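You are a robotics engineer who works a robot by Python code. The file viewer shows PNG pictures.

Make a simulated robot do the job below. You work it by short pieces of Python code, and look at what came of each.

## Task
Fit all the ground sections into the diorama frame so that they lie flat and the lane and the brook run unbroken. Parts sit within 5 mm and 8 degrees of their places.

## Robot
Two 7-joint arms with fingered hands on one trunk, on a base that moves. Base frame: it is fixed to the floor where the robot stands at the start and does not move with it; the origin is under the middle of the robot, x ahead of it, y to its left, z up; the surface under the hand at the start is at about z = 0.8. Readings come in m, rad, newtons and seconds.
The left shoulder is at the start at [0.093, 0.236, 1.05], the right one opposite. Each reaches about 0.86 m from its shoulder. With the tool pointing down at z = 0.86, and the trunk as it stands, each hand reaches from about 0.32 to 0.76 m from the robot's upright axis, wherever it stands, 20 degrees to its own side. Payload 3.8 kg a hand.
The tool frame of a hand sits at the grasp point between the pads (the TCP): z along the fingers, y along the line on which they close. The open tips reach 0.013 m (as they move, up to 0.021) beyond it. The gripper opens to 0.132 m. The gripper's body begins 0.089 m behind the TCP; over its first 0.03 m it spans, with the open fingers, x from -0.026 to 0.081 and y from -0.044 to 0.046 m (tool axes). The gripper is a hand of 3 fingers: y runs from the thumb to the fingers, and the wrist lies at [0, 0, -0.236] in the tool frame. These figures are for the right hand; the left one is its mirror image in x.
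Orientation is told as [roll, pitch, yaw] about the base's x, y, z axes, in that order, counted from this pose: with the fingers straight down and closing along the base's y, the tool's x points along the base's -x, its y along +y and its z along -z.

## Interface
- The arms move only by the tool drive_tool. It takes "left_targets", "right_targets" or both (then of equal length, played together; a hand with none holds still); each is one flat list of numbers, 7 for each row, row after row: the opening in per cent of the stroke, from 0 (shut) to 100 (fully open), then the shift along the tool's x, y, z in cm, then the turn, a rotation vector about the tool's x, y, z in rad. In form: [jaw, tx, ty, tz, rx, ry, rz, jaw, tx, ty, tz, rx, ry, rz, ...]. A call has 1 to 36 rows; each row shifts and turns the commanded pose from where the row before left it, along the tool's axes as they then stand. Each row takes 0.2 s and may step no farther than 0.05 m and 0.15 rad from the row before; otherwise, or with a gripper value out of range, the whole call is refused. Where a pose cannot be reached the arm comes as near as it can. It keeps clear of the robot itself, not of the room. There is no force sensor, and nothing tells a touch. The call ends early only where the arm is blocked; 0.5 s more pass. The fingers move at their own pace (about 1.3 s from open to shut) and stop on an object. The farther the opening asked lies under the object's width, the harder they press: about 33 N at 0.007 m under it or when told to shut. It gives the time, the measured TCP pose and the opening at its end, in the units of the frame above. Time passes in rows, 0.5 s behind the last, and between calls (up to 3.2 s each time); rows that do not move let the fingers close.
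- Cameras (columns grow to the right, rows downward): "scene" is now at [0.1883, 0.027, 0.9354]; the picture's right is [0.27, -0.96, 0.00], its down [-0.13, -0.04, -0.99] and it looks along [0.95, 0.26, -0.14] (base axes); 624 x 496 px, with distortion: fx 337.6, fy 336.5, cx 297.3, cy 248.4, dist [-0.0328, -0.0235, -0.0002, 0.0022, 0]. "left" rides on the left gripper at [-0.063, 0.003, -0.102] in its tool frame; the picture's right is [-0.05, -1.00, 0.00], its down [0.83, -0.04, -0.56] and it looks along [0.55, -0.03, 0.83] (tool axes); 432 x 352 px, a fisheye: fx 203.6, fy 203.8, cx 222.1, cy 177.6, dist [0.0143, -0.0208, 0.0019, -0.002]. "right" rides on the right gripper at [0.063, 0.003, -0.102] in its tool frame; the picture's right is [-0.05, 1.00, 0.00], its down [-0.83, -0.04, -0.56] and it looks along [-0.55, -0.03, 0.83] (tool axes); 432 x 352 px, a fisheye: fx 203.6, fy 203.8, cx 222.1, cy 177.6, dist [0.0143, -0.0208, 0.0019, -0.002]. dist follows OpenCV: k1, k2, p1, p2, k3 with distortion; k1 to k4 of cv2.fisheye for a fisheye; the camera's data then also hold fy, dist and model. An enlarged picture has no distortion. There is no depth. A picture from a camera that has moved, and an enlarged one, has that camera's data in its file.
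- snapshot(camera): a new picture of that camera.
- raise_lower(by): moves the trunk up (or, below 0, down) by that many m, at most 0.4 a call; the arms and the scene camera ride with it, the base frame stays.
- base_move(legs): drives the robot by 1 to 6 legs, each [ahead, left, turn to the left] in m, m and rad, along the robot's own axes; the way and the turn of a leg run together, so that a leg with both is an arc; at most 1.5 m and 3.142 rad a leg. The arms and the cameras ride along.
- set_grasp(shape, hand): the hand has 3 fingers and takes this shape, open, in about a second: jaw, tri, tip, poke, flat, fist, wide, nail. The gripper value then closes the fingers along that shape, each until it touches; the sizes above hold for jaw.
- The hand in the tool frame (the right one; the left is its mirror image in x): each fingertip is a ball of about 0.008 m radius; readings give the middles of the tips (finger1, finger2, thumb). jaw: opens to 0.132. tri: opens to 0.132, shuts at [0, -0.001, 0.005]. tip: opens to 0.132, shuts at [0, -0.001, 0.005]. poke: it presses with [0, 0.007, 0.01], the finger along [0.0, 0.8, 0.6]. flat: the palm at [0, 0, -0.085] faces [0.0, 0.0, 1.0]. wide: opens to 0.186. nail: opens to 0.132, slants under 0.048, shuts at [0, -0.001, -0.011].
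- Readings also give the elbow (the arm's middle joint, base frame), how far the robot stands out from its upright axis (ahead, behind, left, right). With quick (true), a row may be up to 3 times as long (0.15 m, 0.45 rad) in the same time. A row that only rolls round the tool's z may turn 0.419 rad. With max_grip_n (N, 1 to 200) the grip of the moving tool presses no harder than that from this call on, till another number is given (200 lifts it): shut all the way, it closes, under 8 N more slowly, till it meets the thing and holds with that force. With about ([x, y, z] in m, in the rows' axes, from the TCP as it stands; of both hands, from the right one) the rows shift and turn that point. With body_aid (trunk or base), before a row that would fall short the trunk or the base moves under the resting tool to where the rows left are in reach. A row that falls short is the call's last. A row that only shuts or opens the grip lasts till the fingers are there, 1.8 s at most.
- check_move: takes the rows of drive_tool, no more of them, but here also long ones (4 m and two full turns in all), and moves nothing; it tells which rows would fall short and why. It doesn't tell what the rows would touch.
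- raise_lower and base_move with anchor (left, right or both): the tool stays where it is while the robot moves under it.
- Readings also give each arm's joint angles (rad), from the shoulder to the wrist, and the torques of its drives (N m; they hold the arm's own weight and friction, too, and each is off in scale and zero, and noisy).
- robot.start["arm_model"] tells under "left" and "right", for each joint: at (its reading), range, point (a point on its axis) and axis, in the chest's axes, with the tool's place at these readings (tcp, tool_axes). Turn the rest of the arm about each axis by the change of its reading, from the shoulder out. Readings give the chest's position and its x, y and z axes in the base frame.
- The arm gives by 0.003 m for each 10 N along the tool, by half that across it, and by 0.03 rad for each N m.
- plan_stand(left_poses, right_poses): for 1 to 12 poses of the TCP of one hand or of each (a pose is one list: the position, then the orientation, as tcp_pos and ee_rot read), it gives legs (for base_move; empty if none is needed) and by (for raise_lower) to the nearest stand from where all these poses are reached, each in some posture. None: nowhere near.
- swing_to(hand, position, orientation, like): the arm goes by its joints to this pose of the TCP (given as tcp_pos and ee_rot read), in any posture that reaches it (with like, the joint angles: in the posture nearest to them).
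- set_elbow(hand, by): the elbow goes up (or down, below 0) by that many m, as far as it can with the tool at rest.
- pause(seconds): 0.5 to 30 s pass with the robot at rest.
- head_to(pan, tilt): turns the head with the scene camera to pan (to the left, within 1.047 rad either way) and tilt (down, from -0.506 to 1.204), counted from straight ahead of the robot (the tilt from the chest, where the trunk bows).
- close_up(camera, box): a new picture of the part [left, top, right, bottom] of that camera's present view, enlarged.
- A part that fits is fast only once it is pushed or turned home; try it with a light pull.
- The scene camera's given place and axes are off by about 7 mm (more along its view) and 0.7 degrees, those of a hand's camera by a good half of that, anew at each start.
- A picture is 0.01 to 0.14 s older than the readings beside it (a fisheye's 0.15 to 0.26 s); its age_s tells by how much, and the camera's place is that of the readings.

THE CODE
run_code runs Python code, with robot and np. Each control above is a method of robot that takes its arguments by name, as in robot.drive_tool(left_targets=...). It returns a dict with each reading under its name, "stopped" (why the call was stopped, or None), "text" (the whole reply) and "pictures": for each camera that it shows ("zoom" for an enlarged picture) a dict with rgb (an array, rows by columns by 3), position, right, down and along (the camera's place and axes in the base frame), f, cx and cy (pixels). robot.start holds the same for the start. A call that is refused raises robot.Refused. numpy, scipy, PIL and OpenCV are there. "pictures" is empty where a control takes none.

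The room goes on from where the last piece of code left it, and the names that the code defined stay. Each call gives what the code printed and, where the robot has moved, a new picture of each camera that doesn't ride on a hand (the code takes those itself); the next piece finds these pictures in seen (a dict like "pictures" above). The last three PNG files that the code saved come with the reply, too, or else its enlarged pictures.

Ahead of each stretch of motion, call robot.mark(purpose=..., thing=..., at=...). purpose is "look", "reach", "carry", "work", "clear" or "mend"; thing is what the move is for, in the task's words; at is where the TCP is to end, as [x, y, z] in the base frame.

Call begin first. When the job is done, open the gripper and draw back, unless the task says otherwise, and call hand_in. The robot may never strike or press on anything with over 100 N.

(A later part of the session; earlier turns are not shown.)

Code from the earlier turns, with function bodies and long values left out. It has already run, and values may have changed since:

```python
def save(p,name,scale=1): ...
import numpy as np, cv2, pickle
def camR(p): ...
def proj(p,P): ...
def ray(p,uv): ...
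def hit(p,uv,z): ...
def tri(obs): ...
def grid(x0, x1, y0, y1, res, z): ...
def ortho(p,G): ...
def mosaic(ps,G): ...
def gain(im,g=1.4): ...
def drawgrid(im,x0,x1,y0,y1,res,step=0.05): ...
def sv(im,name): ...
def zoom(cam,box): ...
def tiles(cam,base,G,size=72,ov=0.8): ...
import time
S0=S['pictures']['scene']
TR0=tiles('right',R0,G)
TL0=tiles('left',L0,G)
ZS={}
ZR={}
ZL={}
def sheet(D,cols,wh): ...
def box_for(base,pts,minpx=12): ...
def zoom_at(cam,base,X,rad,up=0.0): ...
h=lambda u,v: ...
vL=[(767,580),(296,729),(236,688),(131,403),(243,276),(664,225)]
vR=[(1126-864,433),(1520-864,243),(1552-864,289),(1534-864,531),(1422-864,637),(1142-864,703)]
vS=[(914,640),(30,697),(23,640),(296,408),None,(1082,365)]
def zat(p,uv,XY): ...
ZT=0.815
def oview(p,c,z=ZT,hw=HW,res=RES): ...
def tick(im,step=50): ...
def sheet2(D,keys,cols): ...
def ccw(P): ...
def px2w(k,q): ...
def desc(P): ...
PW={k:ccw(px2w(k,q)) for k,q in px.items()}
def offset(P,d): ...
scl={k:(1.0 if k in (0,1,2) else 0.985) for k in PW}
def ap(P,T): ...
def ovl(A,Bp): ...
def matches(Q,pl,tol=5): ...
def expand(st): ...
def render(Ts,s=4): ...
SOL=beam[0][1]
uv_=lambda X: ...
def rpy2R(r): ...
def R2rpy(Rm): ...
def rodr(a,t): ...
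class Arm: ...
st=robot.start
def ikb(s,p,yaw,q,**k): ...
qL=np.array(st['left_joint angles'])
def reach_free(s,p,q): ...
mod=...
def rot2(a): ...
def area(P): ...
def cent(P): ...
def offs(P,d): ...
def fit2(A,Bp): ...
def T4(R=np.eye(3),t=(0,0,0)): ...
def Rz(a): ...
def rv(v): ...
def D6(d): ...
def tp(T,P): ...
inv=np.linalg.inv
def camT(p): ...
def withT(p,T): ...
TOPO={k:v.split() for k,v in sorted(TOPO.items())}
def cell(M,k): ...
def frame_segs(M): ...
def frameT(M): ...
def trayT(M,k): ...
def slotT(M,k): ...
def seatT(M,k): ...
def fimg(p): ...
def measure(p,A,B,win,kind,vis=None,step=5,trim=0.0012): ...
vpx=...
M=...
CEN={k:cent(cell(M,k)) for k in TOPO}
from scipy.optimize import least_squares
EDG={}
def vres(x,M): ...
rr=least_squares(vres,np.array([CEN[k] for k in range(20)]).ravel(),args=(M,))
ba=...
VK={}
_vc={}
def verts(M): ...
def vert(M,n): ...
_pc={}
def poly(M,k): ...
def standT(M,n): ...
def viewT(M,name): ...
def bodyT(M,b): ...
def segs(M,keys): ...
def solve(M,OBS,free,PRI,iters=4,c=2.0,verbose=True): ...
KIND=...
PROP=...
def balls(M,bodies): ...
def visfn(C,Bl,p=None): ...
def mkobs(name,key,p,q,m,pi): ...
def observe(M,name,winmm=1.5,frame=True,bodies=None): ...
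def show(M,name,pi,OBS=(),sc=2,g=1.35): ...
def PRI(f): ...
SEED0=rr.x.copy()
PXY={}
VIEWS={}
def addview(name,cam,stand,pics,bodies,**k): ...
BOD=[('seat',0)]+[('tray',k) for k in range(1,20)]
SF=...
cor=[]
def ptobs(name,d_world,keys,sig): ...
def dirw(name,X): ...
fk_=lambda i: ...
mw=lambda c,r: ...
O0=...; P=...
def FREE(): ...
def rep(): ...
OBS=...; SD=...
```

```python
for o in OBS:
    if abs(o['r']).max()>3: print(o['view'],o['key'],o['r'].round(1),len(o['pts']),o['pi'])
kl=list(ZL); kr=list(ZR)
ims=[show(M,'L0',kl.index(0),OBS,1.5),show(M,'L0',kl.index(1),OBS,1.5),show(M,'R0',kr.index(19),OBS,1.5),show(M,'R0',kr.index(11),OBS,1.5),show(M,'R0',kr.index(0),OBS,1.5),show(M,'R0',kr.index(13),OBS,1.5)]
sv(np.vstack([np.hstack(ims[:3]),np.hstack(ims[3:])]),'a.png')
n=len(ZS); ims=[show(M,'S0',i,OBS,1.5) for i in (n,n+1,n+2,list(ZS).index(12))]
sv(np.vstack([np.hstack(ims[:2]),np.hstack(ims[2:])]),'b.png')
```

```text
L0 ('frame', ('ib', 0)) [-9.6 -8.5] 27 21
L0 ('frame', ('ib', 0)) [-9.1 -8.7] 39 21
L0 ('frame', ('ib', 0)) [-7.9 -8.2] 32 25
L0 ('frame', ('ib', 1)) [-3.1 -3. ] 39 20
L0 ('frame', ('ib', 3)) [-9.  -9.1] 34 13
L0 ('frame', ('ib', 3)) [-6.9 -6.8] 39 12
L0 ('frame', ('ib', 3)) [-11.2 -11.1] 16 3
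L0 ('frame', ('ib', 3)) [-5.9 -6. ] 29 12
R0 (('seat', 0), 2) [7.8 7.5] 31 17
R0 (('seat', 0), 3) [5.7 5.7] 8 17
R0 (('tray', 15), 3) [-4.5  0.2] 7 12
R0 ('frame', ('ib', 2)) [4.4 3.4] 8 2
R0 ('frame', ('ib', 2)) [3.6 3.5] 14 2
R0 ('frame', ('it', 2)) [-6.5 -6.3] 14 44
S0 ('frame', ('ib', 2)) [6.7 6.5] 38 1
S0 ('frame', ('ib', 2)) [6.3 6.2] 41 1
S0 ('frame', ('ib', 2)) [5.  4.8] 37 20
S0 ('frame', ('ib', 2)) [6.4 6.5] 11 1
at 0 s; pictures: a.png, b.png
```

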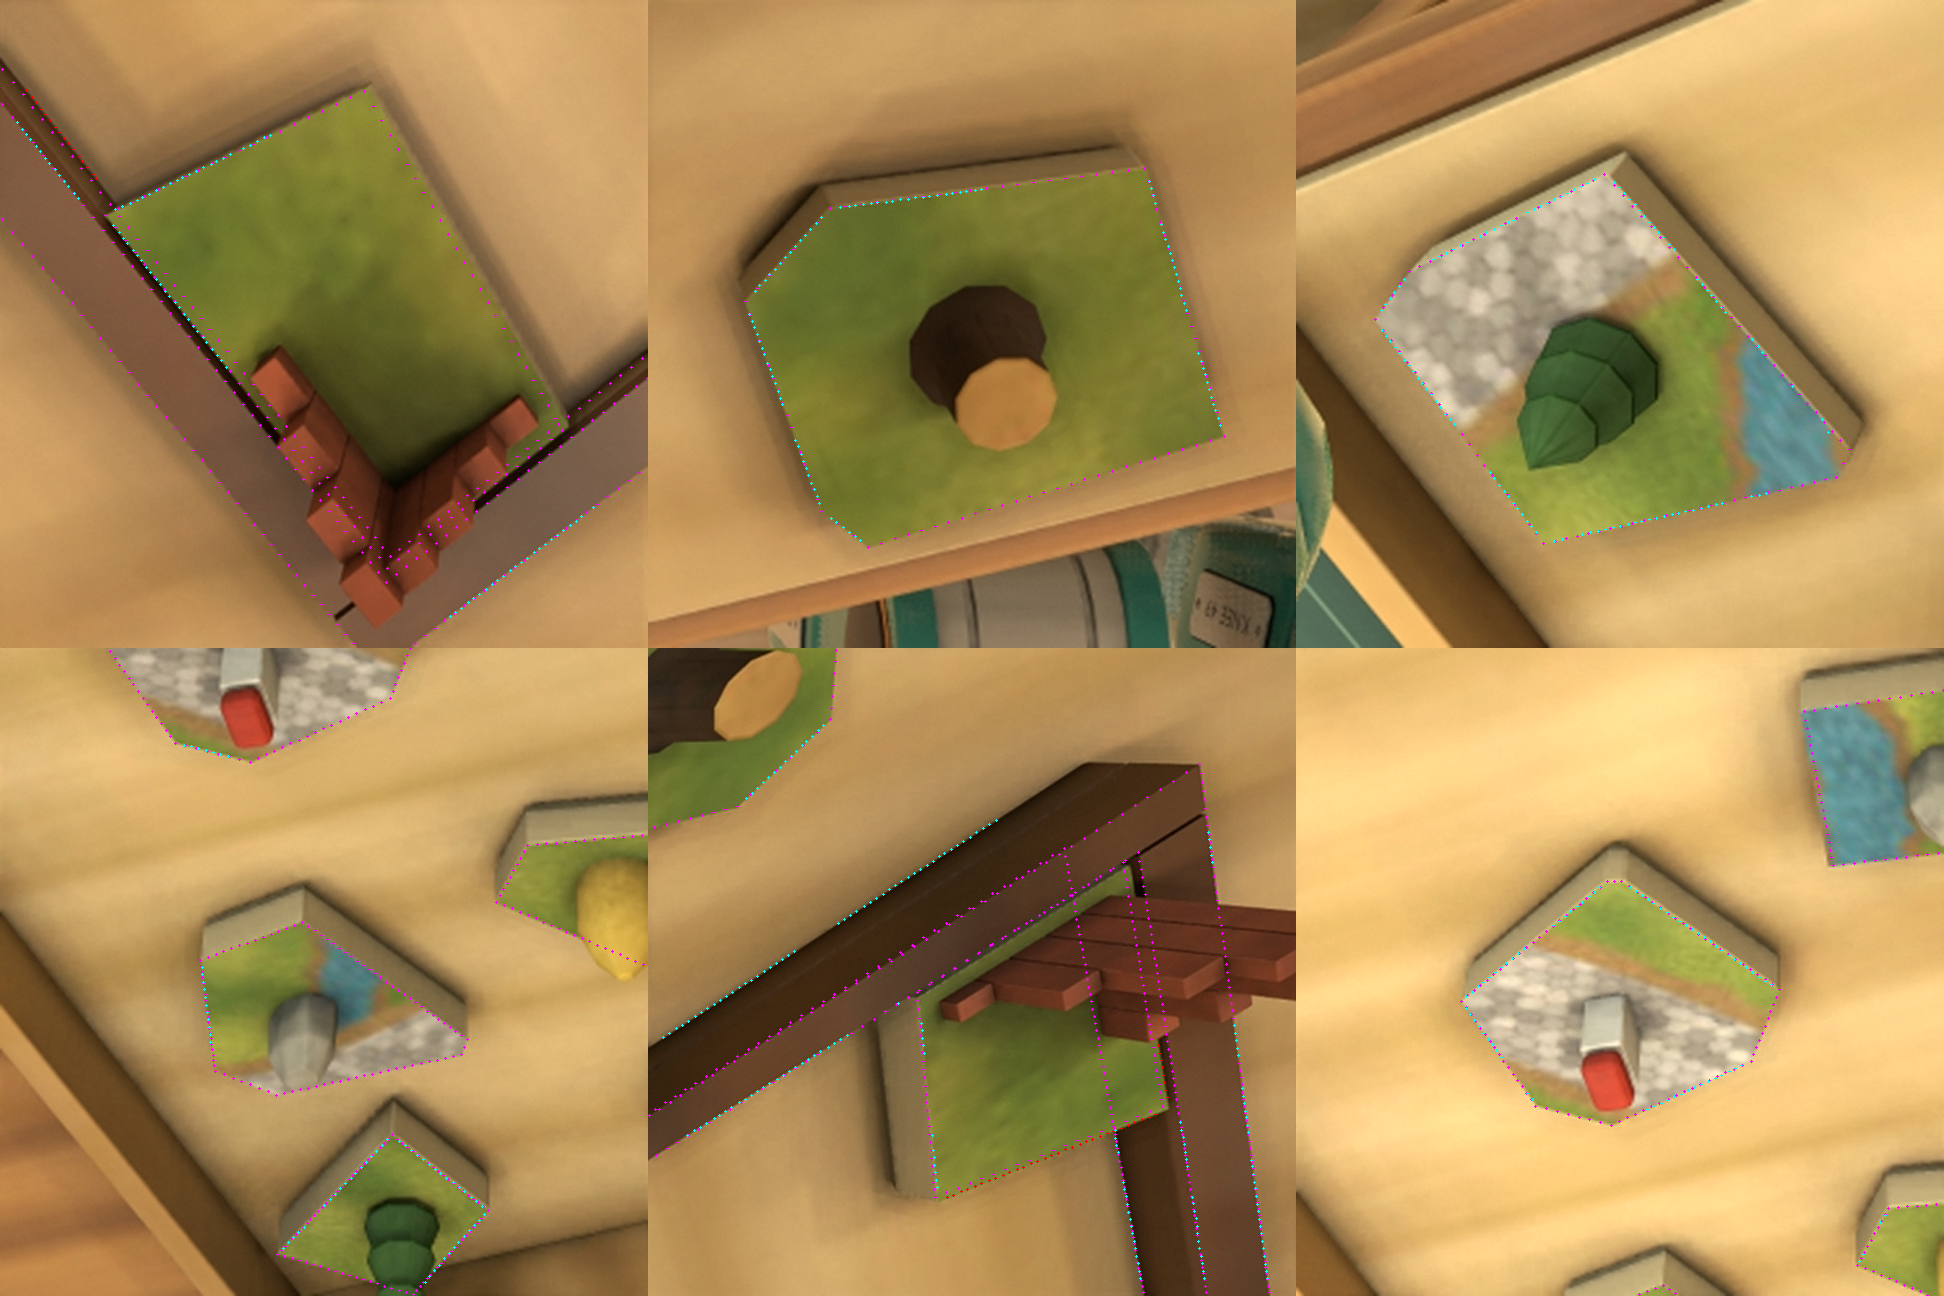

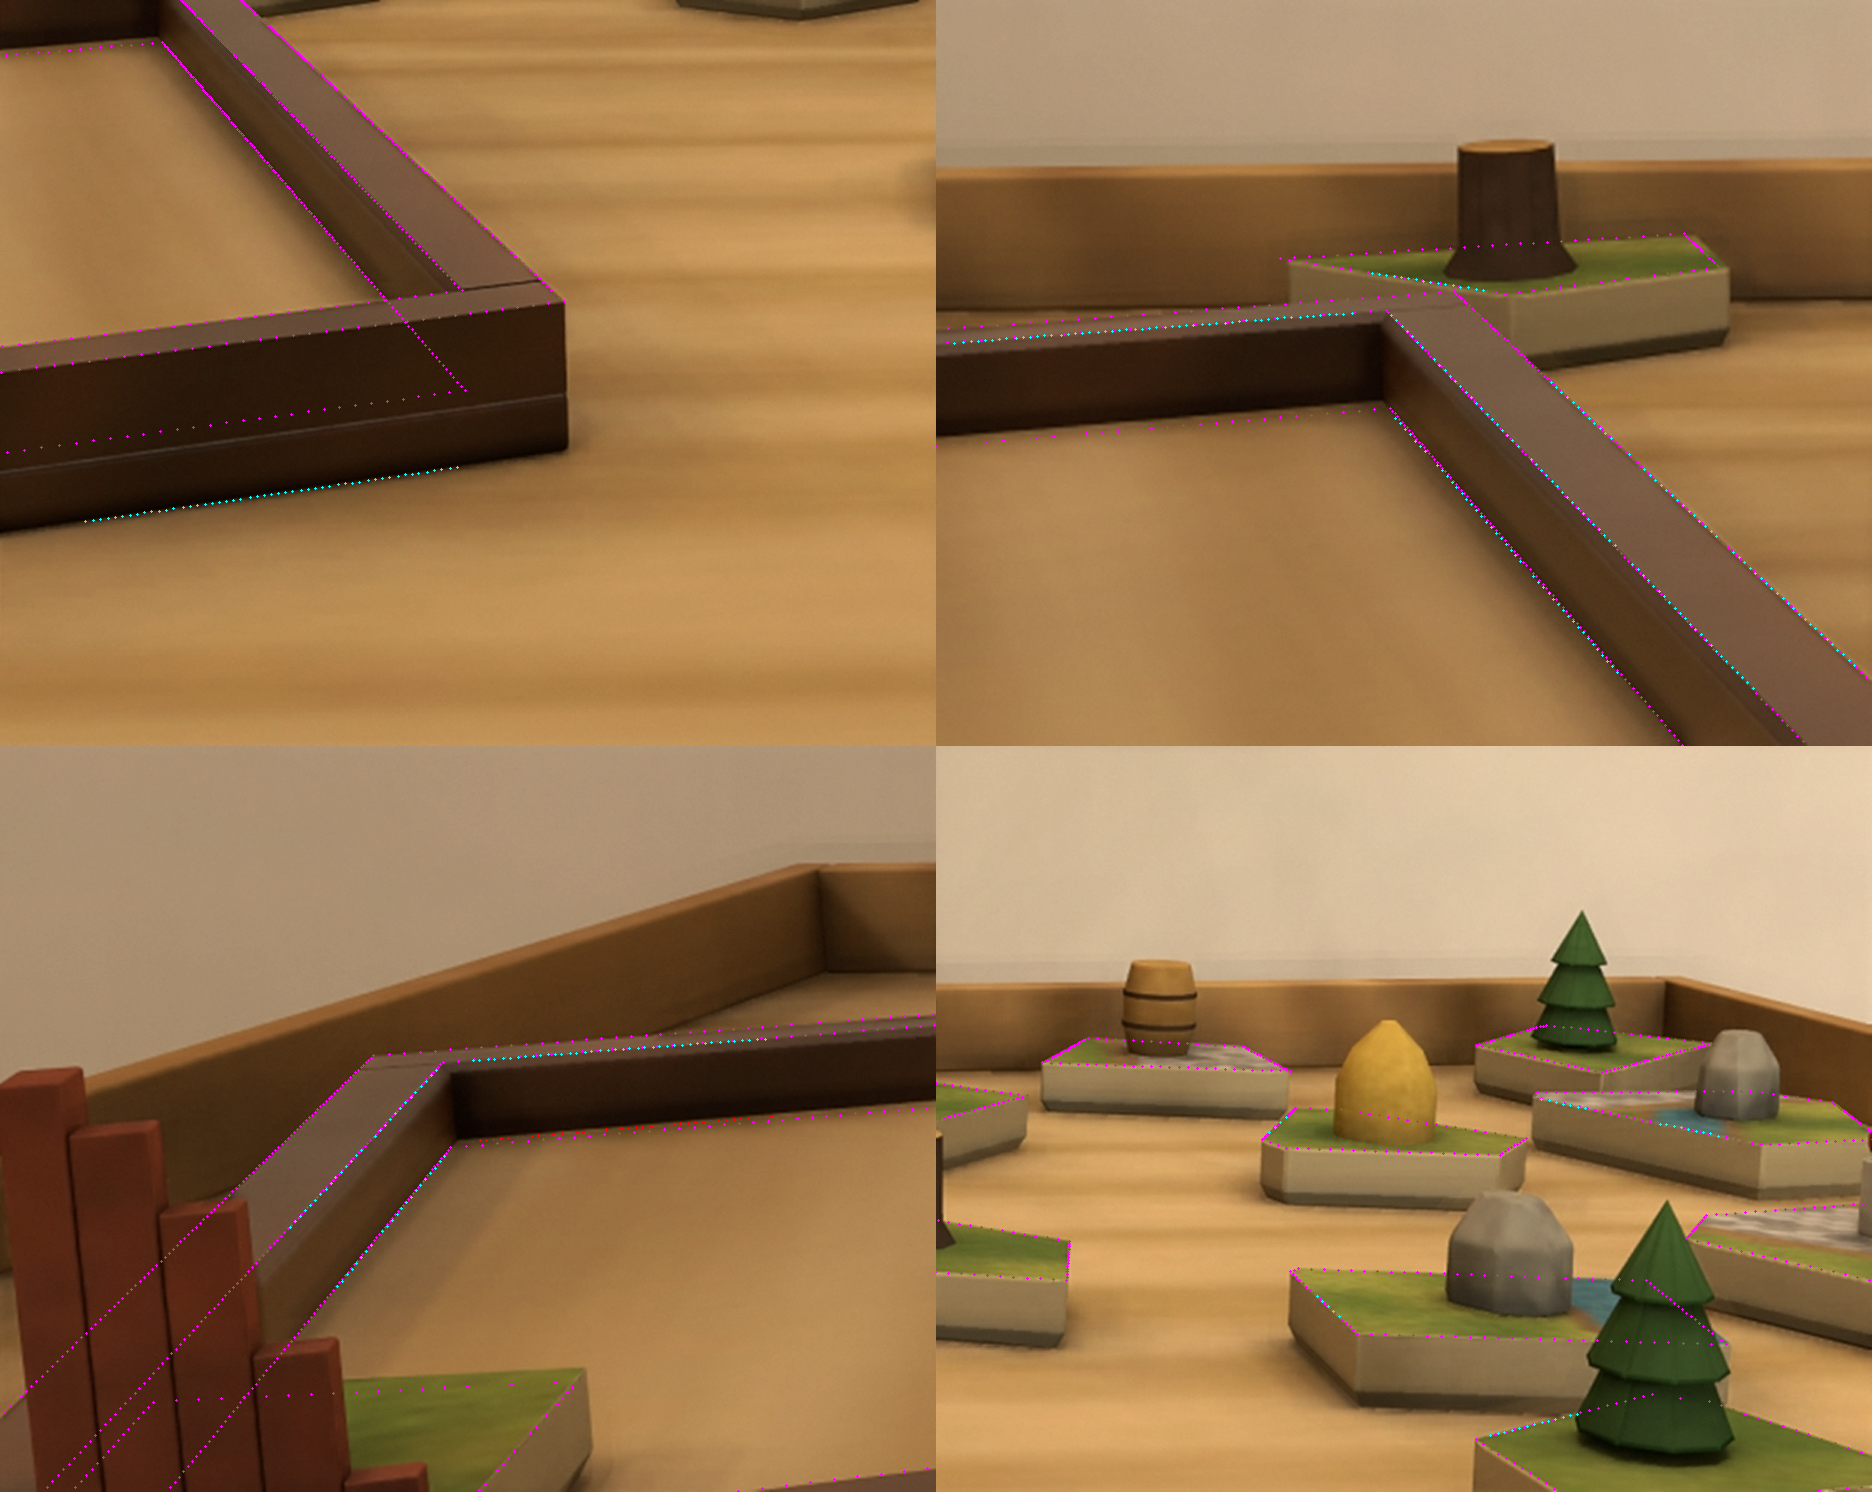

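```python
mod=mod.replace("""    for nm,d,z in (('it',gw,zr),('ot',gw+rw,zr),('ib',gw,-th),('ob',gw+rw,M['zt'][0]-M['zf'][0]-th)):""",
"""    bx,bz,ob=M['bev']
    for nm,d,z in (('it',gw+bx,zr),('im',gw,zr-bz),('ot',gw+rw,zr),('ib',gw,-th),('ob',gw+rw,M['zt'][0]-M['zf'][0]-th+ob)):""")
ba=ba.replace("if el<-0.08: cand.append(('it','light2dark'))","""if -0.6<el<-0.08: cand.append(('im','light2dark'))
            if el<-1.5: cand.append(('it','light2dark'))""").replace("if nm in('ib','it') and k in seated","if nm in('ib','it','im') and k in seated").replace("if el>0.08: cand.append(('ib','light2dark')); cand.append(('it','weak+'))","if el>0.08: cand.append(('ib','light2dark'))")
ba=ba.replace("    if f=='s_0'","    if f=='bev': return np.array([.001,.001,0]),np.array([.001,.001,.0003])\n    if f=='s_0'")
open('mod.py','w').write(mod); open('ba.py','w').write(ba); exec(mod); exec(ba)
M['bev']=np.array([.001,.001,0]); M['zf']+=0.0012; M['rim']=np.array([0.0003,0.011,0.0])
def FREE(): return ['seeds','WH','gap','rim','bev','thick','zt','zf','frame']+[f for f in M if f[:2] in('p_','s_','s2','mt','dv') and f!='p_0' or (f[:3]=='st_' and f!='st_0')]
def rep():
    for f in M:
        if f in('WH','gap','rim','bev','thick','zt','zf','frame') or f[:3] in('mt_','st_') and f!='st_0': print(f,(M[f]*1000).round(2),'+-',(SD[f]*1000).round(2) if f in SD else '')
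for win in (2.0,1.2,0.8):
    OB={n:observe(M,n,win) for n in VIEWS}; OBS=[o for n in OB for o in OB[n]]
    SD=solve(M,OBS,FREE(),PRI,iters=3)
rep()
for o in OBS:
    if abs(o['r']).max()>2.5: print(o['view'],o['key'],o['r'].round(1),len(o['pts']),o['pi'])
print(SD['seeds'].round(5)*1000)
ims=[show(M,'L0',kl.index(0),OBS,2),show(M,'R0',kr.index(0),OBS,2)]
sv(np.hstack(ims),'a.png')
n=len(ZS); ims=[show(M,'S0',i,OBS,1.5) for i in (n,n+1,n+2,n+5)]
sv(np.vstack([np.hstack(ims[:2]),np.hstack(ims[2:])]),'b.png')
```

```text
obs 226 med 0.33 out 2
obs 226 med 0.33 out 1
obs 228 med 0.31 out 2
WH [192.08 252.77] +- [0.46 0.6 ]
gap [0.96] +- [0.06]
rim [-1.100e-01  1.185e+01  1.000e-02] +- [0.09 0.06 0.12]
thick [12.09] +- [0.12]
zt [815.06] +- [2.12]
zf [823.17] +- [2.12]
frame [ 420.    354.26 -865.73] +- [1.99 1.72 2.95]
mt_left [-2.85  1.35 -3.47 -3.11 -2.11  0.61] +- [1.74 1.97 2.06 1.17 1.88 2.55]
mt_right [-2.17 -0.69  4.5   3.52 -1.47 -2.4 ] +- [1.7  1.92 2.09 1.05 1.87 2.55]
mt_scene [1.73 0.06 0.46 4.71 5.65 2.21] +- [1.79 2.07 2.   1.   3.04 1.08]
bev [1.42 1.26 0.16] +- [0.34 0.89 0.13]
R0 (('tray', 3), 1) [-1.2 -2.7] 9 45
R0 (('tray', 15), 3) [-4.2 -0.2] 6 12
R0 ('frame', ('im', 1)) [ 4.1 -2.7] 3 45
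S0 (('tray', 8), 2) [-2.7 -0.3] 13 12
[0.21 0.23 0.26 0.2  0.2  0.36 0.5  0.58 0.52 0.71 0.25 0.28 0.34 0.57
 0.26 0.47 0.28 0.56 0.35 0.22 0.5  0.3  0.35 0.46 0.19 0.28 0.36 0.27
 0.43 0.24 0.47 0.46 0.18 0.46 0.5  0.58 0.23 0.34 0.36 0.36]
at 0 s; pictures: a.png, b.png
```

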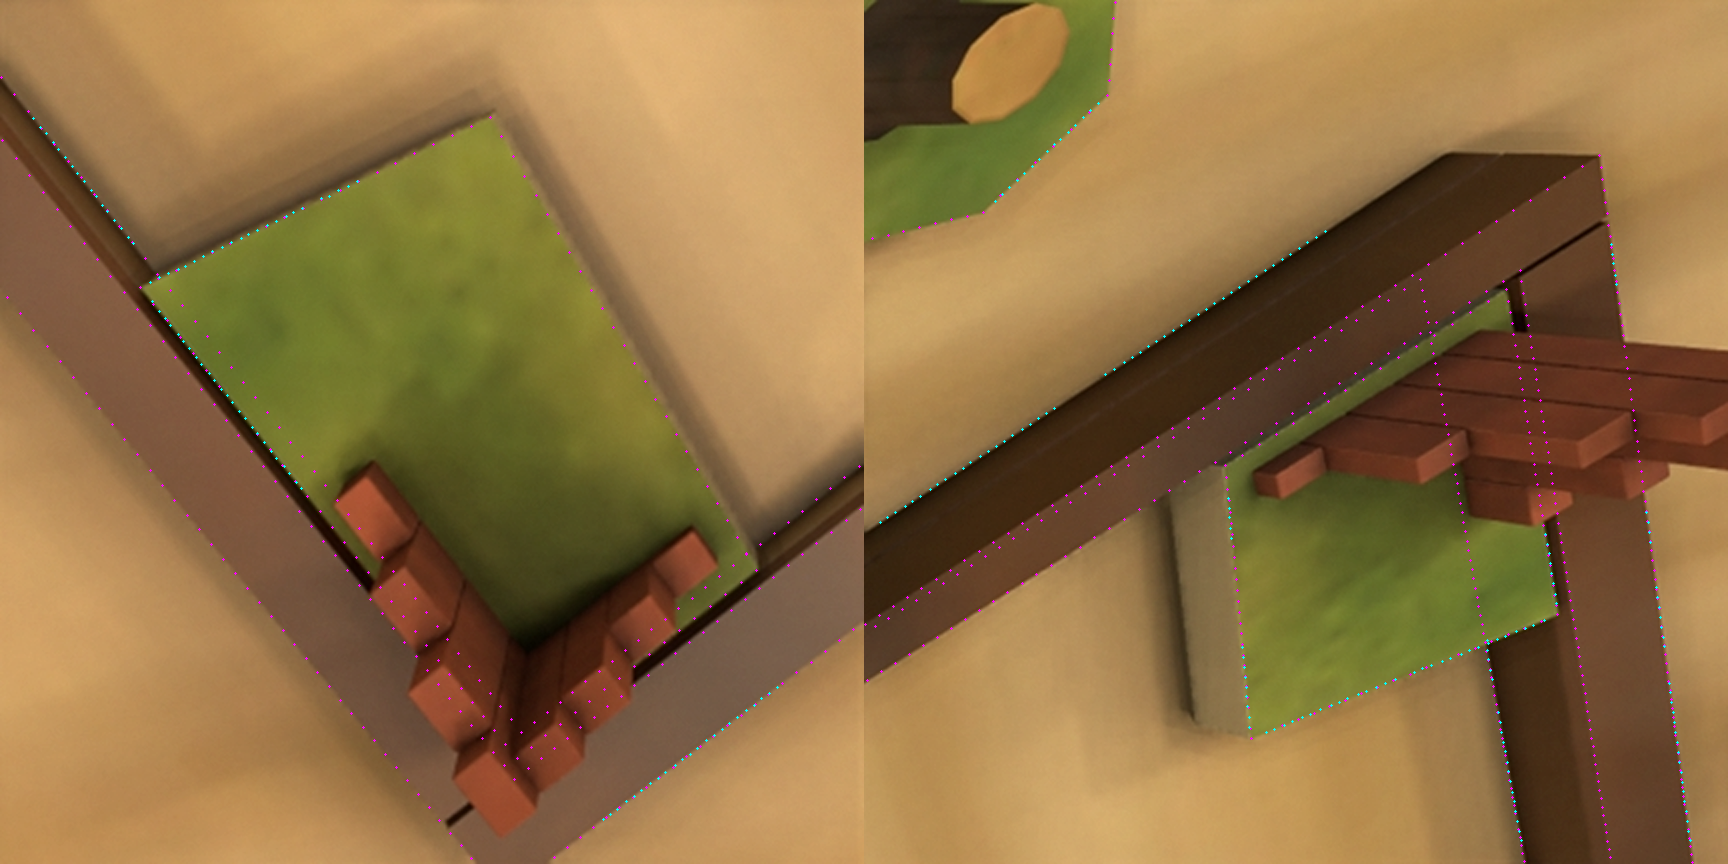

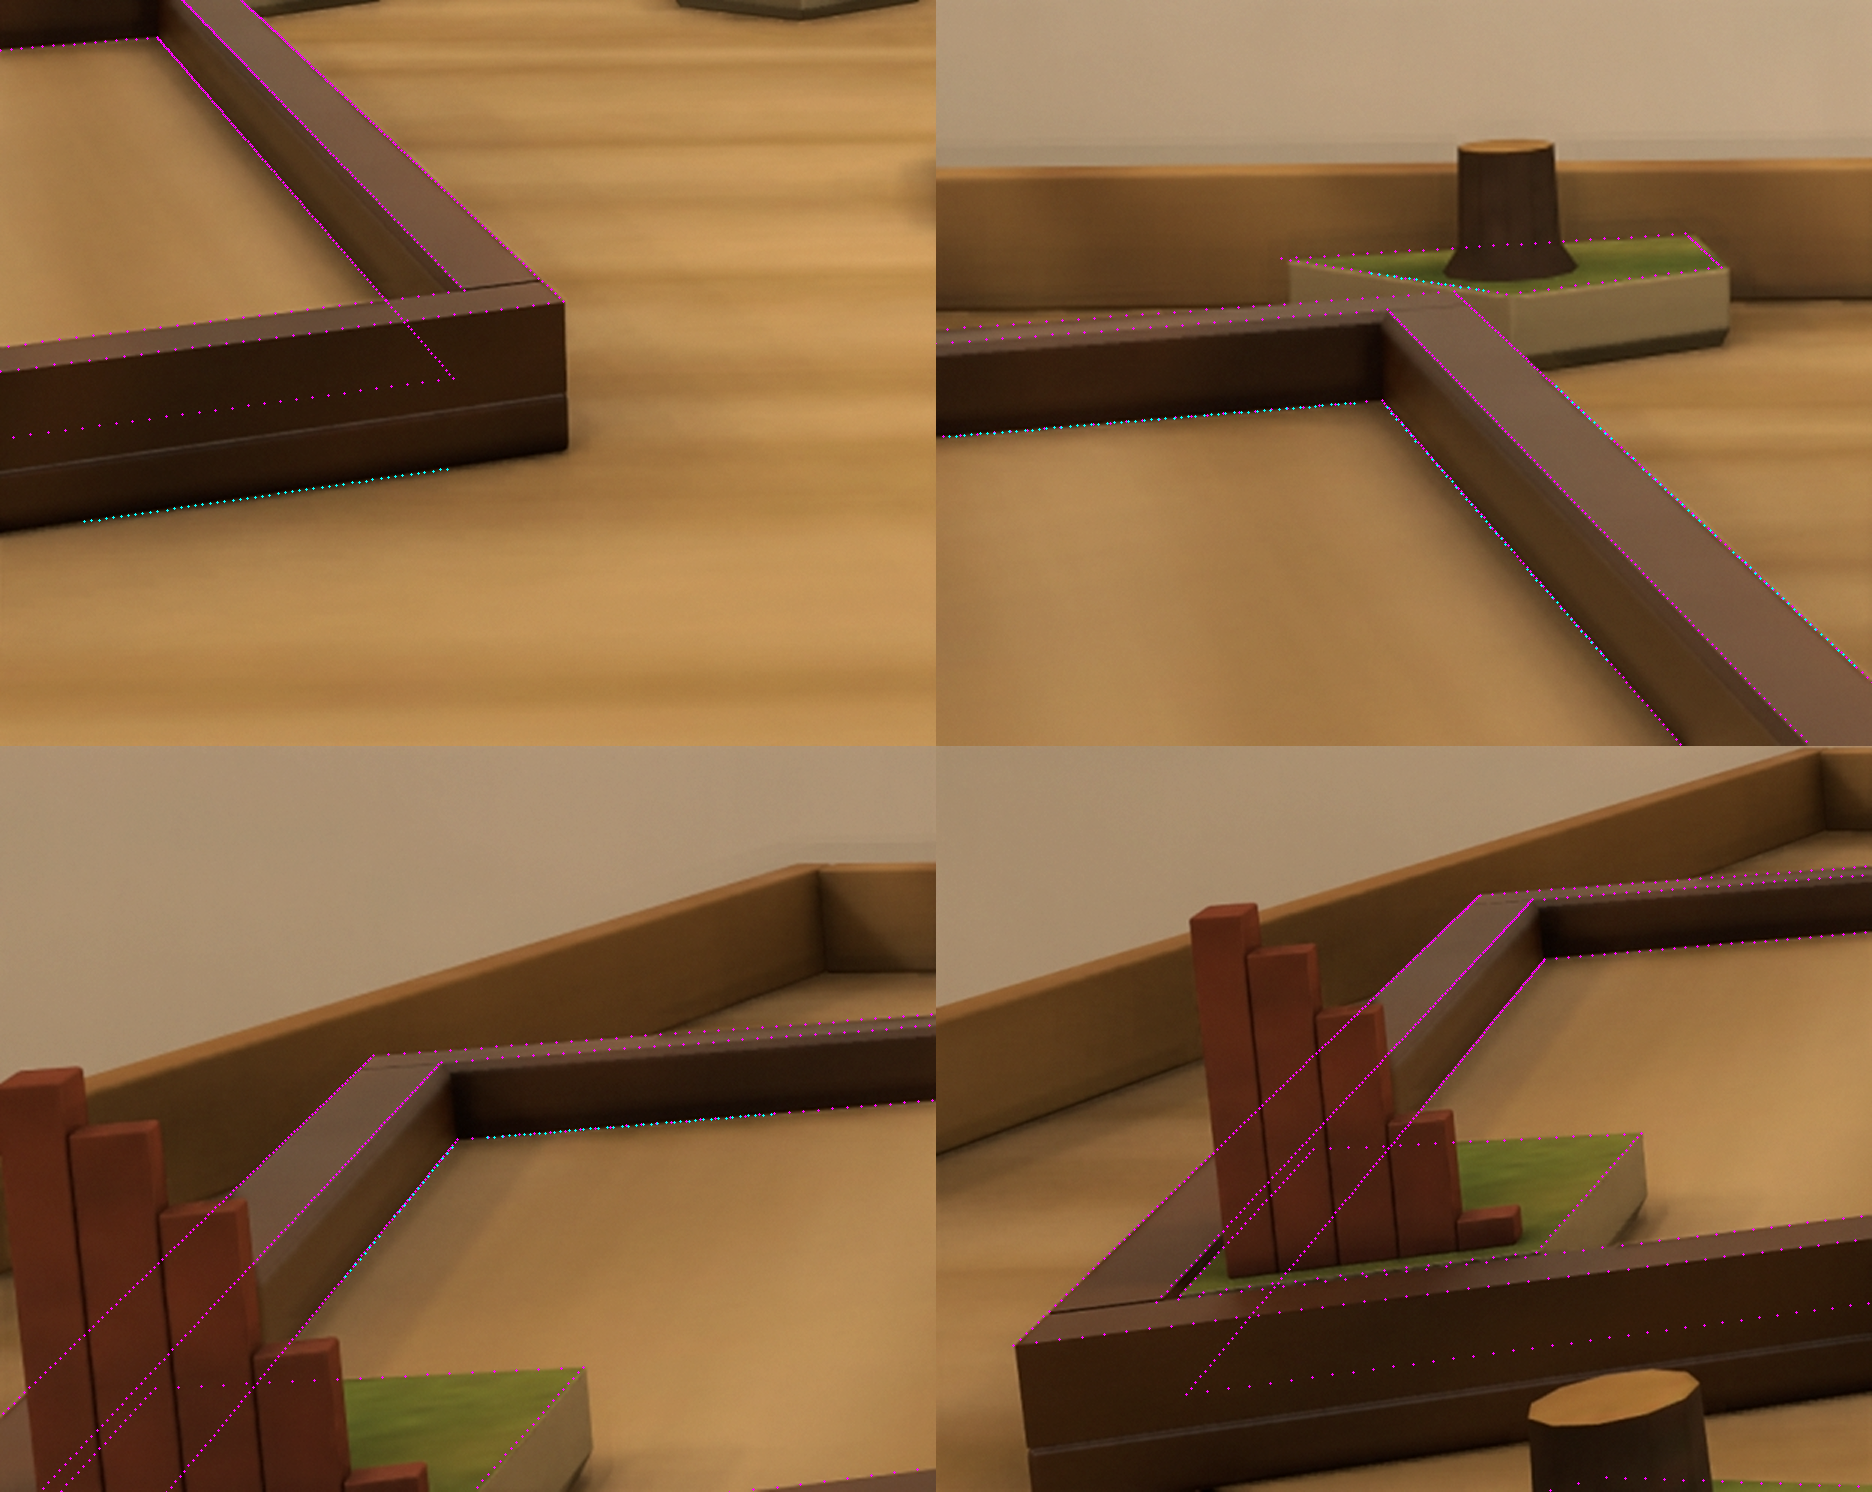

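```python
def vplane(name,pi,T,hw=0.02,zr=(-0.004,0.04),res=0.0001):
    v=VIEWS[name]; q=withT(v['pics'][pi],viewT(M,name)); c=T[:3,3]; d=c-q['position']; d[2]=0; d/=np.linalg.norm(d); r=np.array([d[1],-d[0],0])
    s=np.arange(-hw,hw,res); z=np.arange(zr[1],zr[0],-res); G=c+s[None,:,None]*r+z[:,None,None]*np.array([0,0,1.])
    im=gain(ortho(q,G)[0],1.5)
    for a in np.arange(-hw,hw,0.005):
        for b in np.arange(0,zr[1],0.005): cv2.circle(im,(int(round((a+hw)/res)),int(round((zr[1]-b)/res))),2 if abs(a)<1e-6 else 1,(255,0,255),-1)
    return im
ks=list(ZS)
sv(sheet2({k:vplane('S0',ks.index(k),trayT(M,k)) for k in ks if k},[k for k in ks if k][:15],5)[:, :1990],'a.png')
def lview(name,pi,T,z=0,hw=0.025,res=0.000125):
    q=withT(VIEWS[name]['pics'][pi],viewT(M,name)); s=np.arange(-hw,hw,res); X,Y=np.meshgrid(s,-s); G=tp(T,np.stack([X,Y,np.full_like(X,z)],-1))
    im=gain(ortho(q,G)[0],1.3); n=len(s)
    for a in np.arange(-hw,hw,0.005):
        for b in np.arange(-hw,hw,0.005): cv2.circle(im,(int(round((a+hw)/res)),int(round((b+hw)/res))),3 if abs(a)+abs(b)<1e-6 else 1,(255,0,255),-1)
    return im
D={k:lview('R0',kr.index(k),trayT(M,k)) for k in kr if k>2}; D[1]=lview('L0',kl.index(1),trayT(M,1)); D[2]=lview('L0',kl.index(2),trayT(M,2))
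sv(sheet2(D,sorted(D),5)[:,:1990],'b.png')
print({k:((cent(poly(M,k)[:,:2]))*1000).round(1).tolist() for k in TOPO})
```

```text
{0: [-0.6, 0.6], 1: [-1.3, 0.2], 2: [0.2, 0.6], 3: [-0.3, -0.7], 4: [-0.7, 0.3], 5: [-0.4, 0.4], 6: [0.5, 0.5], 7: [0.5, 0.3], 8: [0.4, 0.6], 9: [-1.6, -0.1], 10: [-1.0, -0.6], 11: [0.8, 0.4], 12: [-0.3, 0.7], 13: [-0.9, 0.0], 14: [-1.2, -0.2], 15: [-0.4, -1.0], 16: [-0.1, 0.4], 17: [-0.1, -0.0], 18: [0.2, 0.6], 19: [0.2, 0.8]}
at 0 s; pictures: a.png, b.png
```

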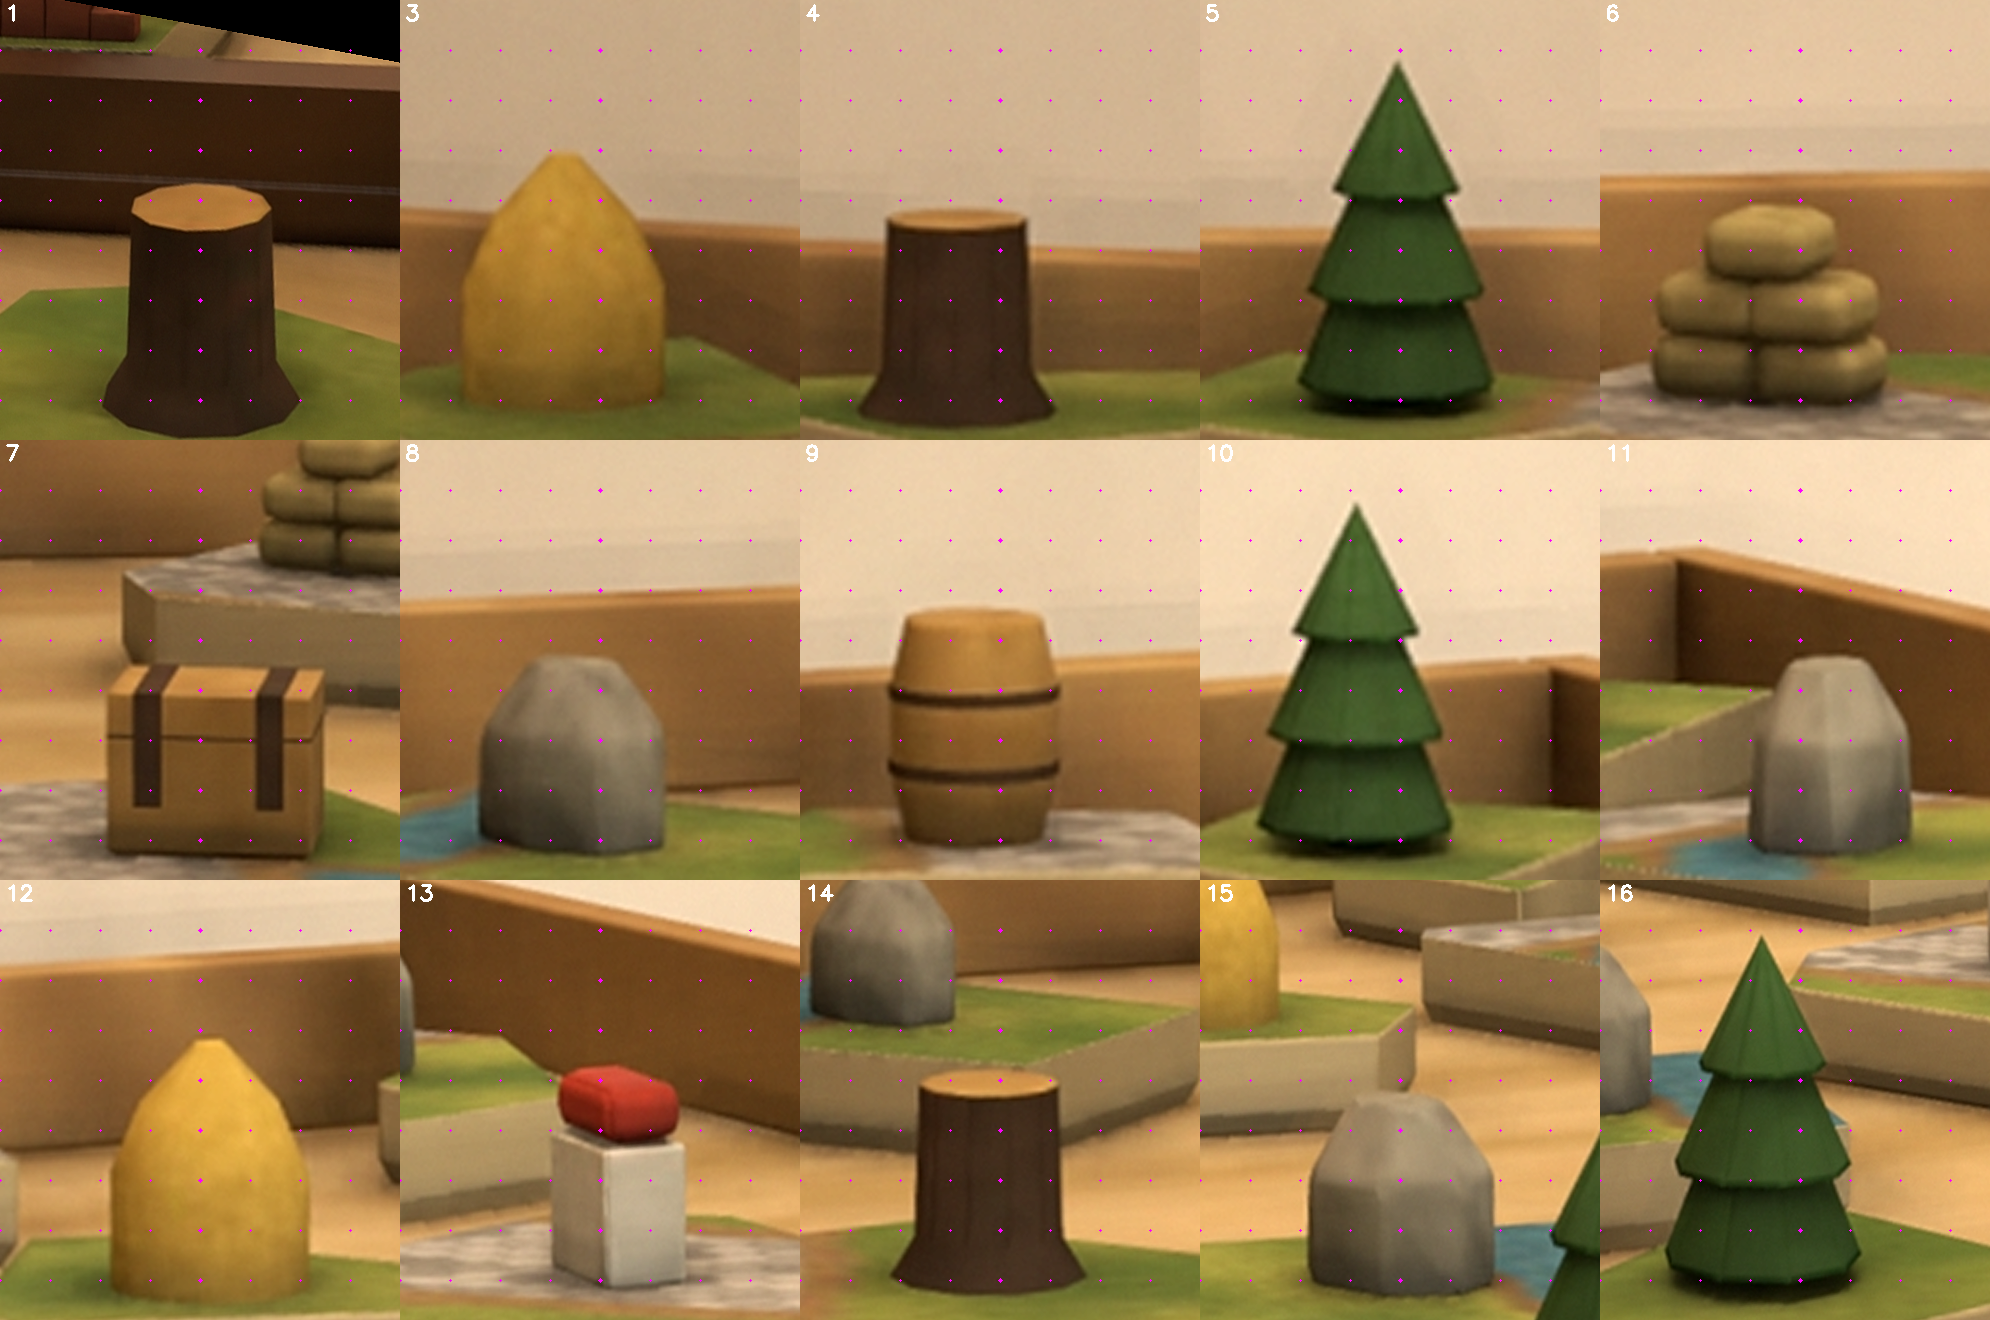

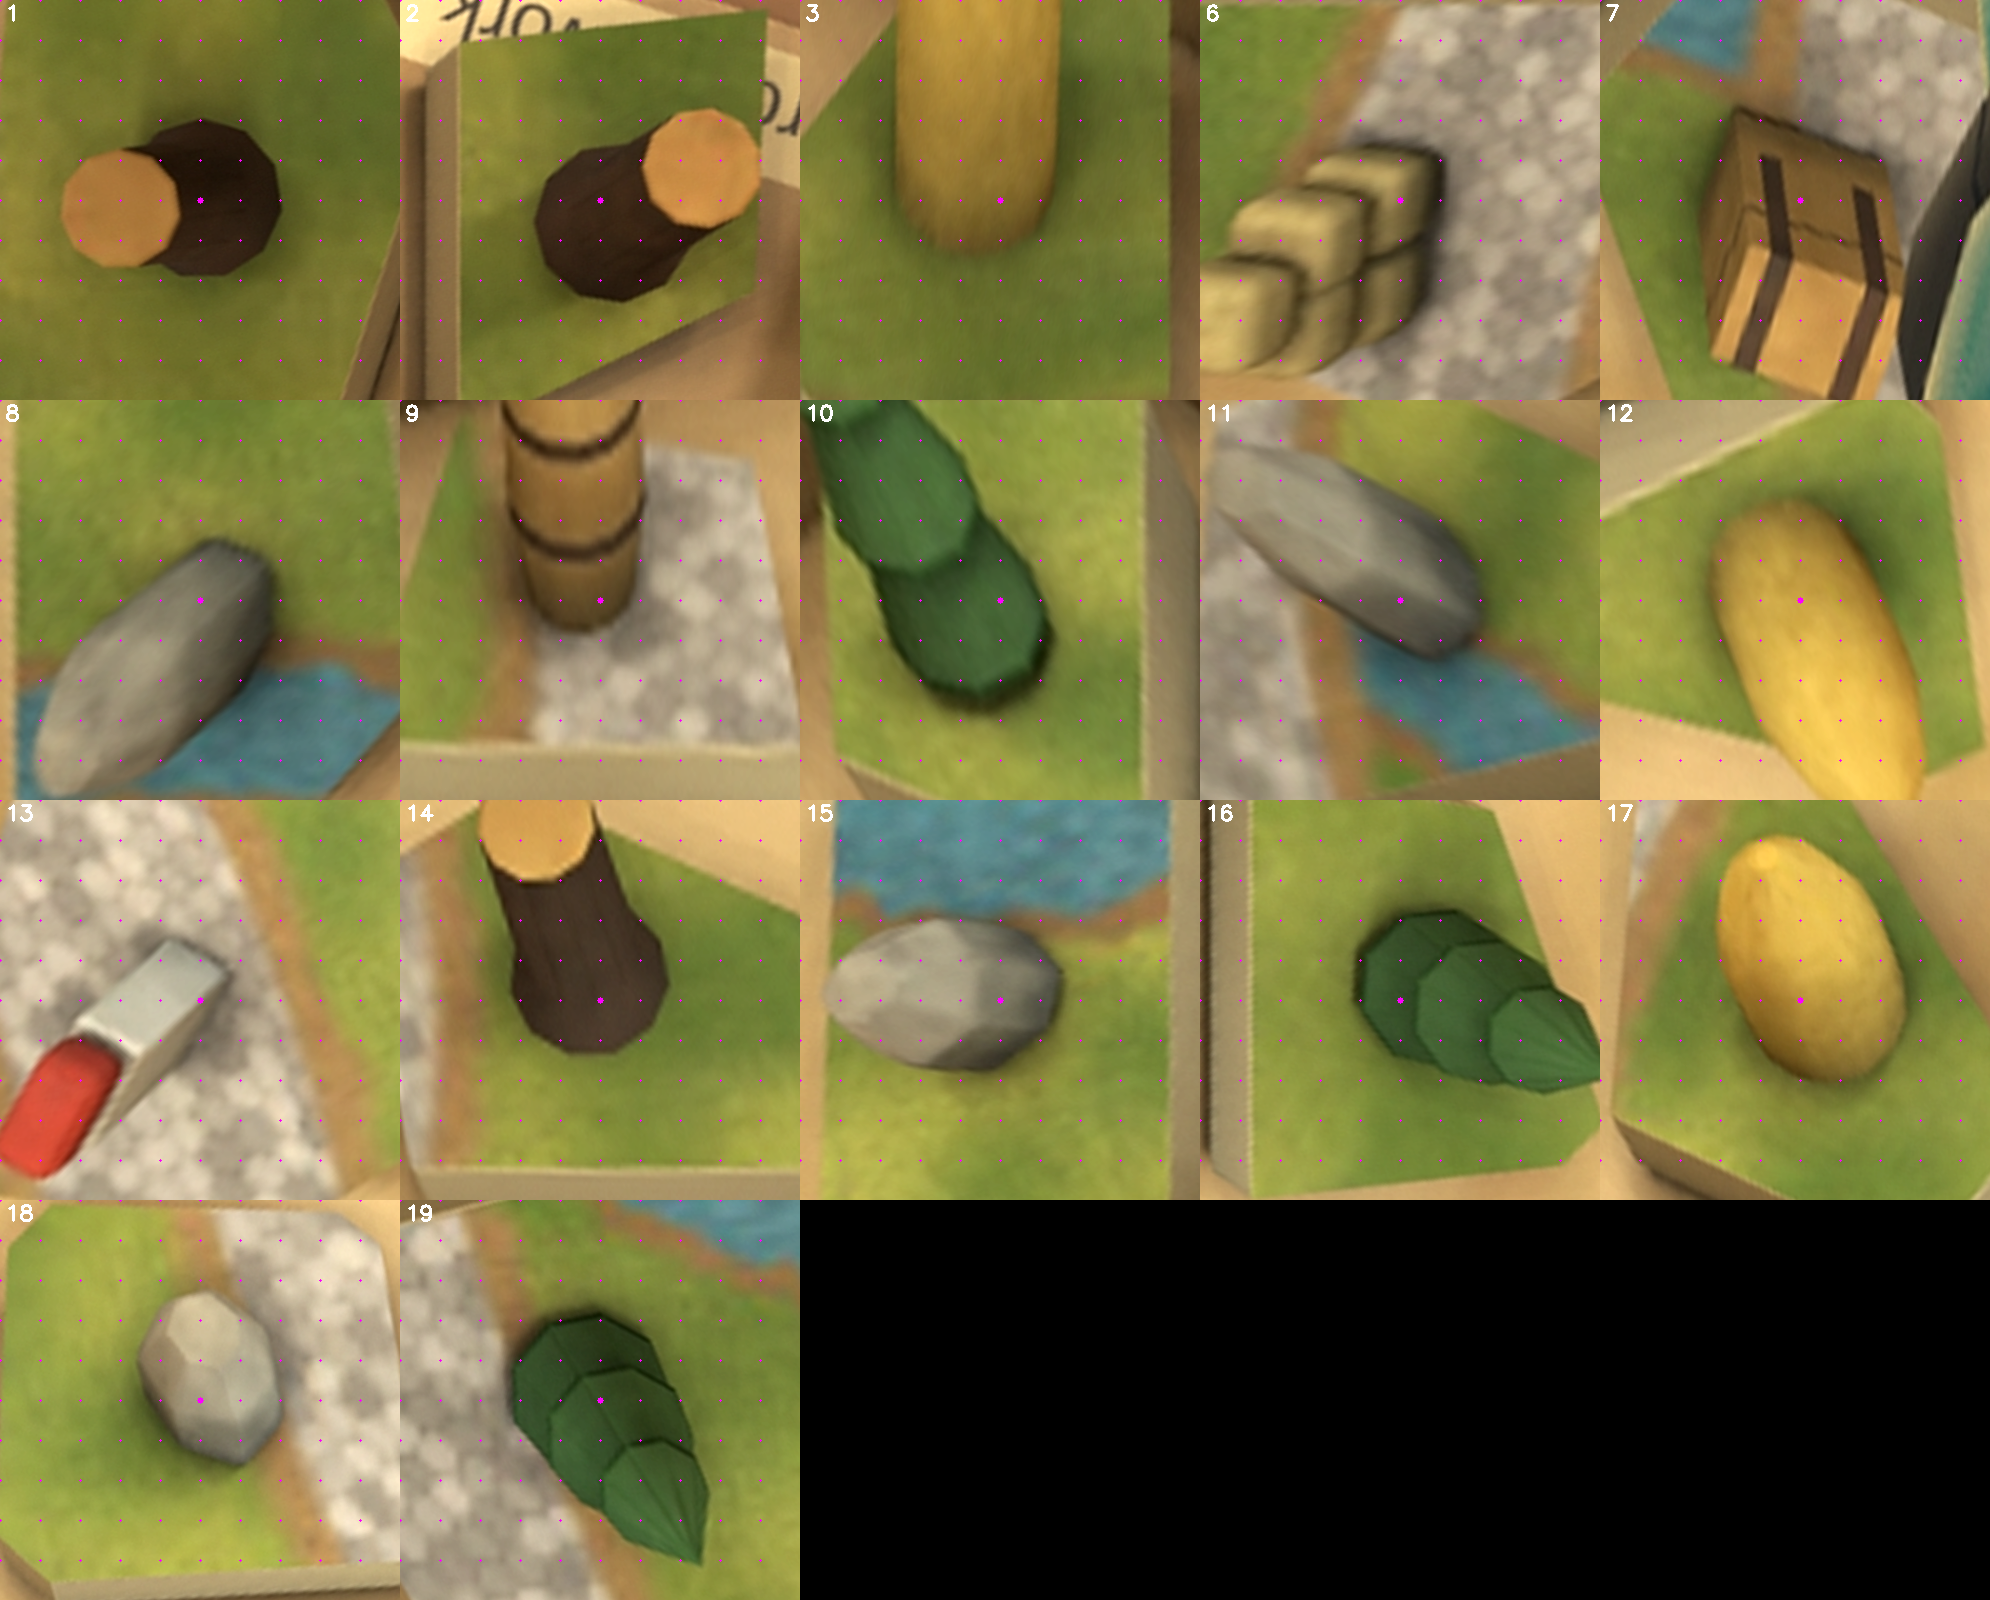

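```python
PXY={k:np.array(v)/1000 for k,v in {1:(0.2,0.2),2:(1.6,-3.0),3:(-2.8,3.3),4:(-4,0),5:(0,0),6:(-4,-1),7:(-0.7,2.0),8:(0.6,-1.9),9:(-2.5,3.0),10:(-3.7,-4.0),11:(1.6,1.2),12:(-1.1,2.4),13:(-3,0.4),14:(-1.3,2.9),15:(-1.2,0.6),16:(3.8,1.7),17:(3.2,-0.2),18:(1.9,1.2),19:(-1.5,1.5)}.items()}
def propW(T,k): return tp(T,[PXY[k][0],PXY[k][1],0])
def wrap(a): return (a+np.pi)%(2*np.pi)-np.pi
DEL={k:wrap(M['frame'][2]-M['p_%d'%k][2]) for k in range(1,20)}
for k in (1,2):
    a=propW(trayT(M,k),k)+[0,0,0.018]; b=propW(slotT(M,k),k)+[0,0,0.018]; print(k,a.round(3),b.round(3),np.degrees(DEL[k]))
    for nm,p in (('pick',a),('place',b)):
        s=''
        for yaw in range(-180,181,30):
            q=qL
            for t_ in np.linspace(0,1,8)[1:]: q,n=ikb('left',np.array(st['left_tcp_pos'])*(1-t_)+p*t_,np.radians(yaw)*t_,q,it=25)
            s+=' %d:%s(%.1f,%.1f)'%(yaw,'ok' if n<1e-3 else 'NO',q[5],q[6])
        print(nm,s,q.round(2))
# gaps between props in the finished layout
PL={k:(CEN[k]+PXY[k])*1000 for k in PXY}
for k in PL: print(k,KIND[k],[(j,round(np.linalg.norm(PL[j]-PL[k])),round(np.degrees(np.arctan2(*(PL[j]-PL[k])[::-1])))) for j in PL if j!=k and np.linalg.norm(PL[j]-PL[k])<62])
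```

```text
1 [0.387 0.252 0.833] [0.485 0.323 0.841] -77.83794780565675
pick  -180:NO(2.0,-3.0) -150:NO(1.8,-3.0) -120:ok(1.6,-2.5) -90:ok(1.6,-1.9) -60:ok(1.6,-1.4) -30:ok(1.6,-0.9) 0:ok(1.6,-0.4) 30:ok(1.6,0.2) 60:ok(1.6,0.7) 90:ok(1.5,1.2) 120:ok(1.5,1.7) 150:ok(1.5,2.2) 180:ok(1.5,2.8) [ 1.59  1.57 -0.99  2.35 -1.47  1.51  2.76]
place  -180:NO(1.0,-3.0) -150:NO(1.4,-3.0) -120:ok(1.7,-2.9) -90:ok(1.7,-2.3) -60:ok(1.6,-1.8) -30:ok(1.6,-1.3) 0:ok(1.6,-0.8) 30:ok(1.6,-0.2) 60:ok(1.6,0.3) 90:ok(1.6,0.8) 120:ok(1.6,1.3) 150:ok(1.6,1.8) 180:ok(1.6,2.4) [ 1.58  1.55 -0.98  1.93 -1.48  1.56  2.37]
2 [0.332 0.411 0.833] [0.52  0.414 0.841] -176.7224639333482
pick  -180:NO(1.2,-3.0) -150:NO(1.5,-3.0) -120:NO(1.5,-3.0) -90:ok(1.1,-2.6) -60:ok(1.1,-2.1) -30:ok(1.1,-1.6) 0:ok(1.1,-1.0) 30:ok(1.1,-0.5) 60:ok(1.1,0.0) 90:ok(1.1,0.5) 120:ok(1.1,1.1) 150:ok(1.1,1.6) 180:ok(1.1,2.1) [ 1.3   2.22 -1.05  2.34 -1.3   1.11  2.1 ]
place  -180:NO(0.9,-3.0) -150:NO(1.0,-3.0) -120:NO(1.5,-3.0) -90:ok(1.6,-2.7) -60:ok(1.6,-2.1) -30:ok(1.6,-1.6) 0:ok(1.6,-1.1) 30:ok(1.6,-0.6) 60:ok(1.6,-0.0) 90:ok(1.6,0.5) 120:ok(1.6,1.0) 150:ok(1.6,1.5) 180:ok(1.6,2.0) [ 1.53  1.59 -0.97  1.66 -1.47  1.55  2.04]
1 stump [(5, 51, 84), (9, 46, -10)]
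2 stump [(12, 35, -80), (16, 50, 86), (18, 47, 11)]
3 hay [(4, 49, 96), (11, 57, -169), (15, 60, -88), (17, 51, 136)]
4 stump [(3, 49, -84), (17, 35, -157)]
5 tree [(1, 51, -96), (12, 46, -179), (13, 51, -16), (18, 44, 98)]
6 bags [(7, 50, -107), (8, 50, -172), (17, 58, -7)]
7 crate [(6, 50, 73), (8, 54, 131), (11, 53, -5), (16, 39, -159), (18, 55, -83)]
8 rock [(6, 50, 8), (7, 54, -49), (16, 55, -92)]
9 barrel [(1, 46, 170), (13, 46, 78), (14, 52, 3)]
10 tree [(13, 50, 177), (14, 40, -101), (15, 61, 91)]
11 rock [(3, 57, 11), (7, 53, 175), (17, 50, 67), (19, 50, -82)]
12 hay [(2, 35, 100), (5, 46, 1), (18, 59, 48)]
13 stone [(5, 51, 164), (9, 46, -102), (10, 50, -3), (14, 60, -45), (19, 57, 91)]
14 stump [(9, 52, -177), (10, 40, 79), (13, 60, 135)]
15 rock [(3, 60, 92), (10, 61, -89), (19, 50, -180)]
16 tree [(2, 50, -94), (7, 39, 21), (8, 55, 88), (18, 59, -44)]
17 hay [(3, 51, -44), (4, 35, 23), (6, 58, 173), (11, 50, -113)]
18 rock [(2, 47, -169), (5, 44, -82), (7, 55, 97), (12, 59, -132), (16, 59, 136), (19, 53, 0)]
19 tree [(11, 50, 98), (13, 57, -89), (15, 50, 0), (18, 53, 180)]
at 0 s; pictures: none, as the robot has not moved
```

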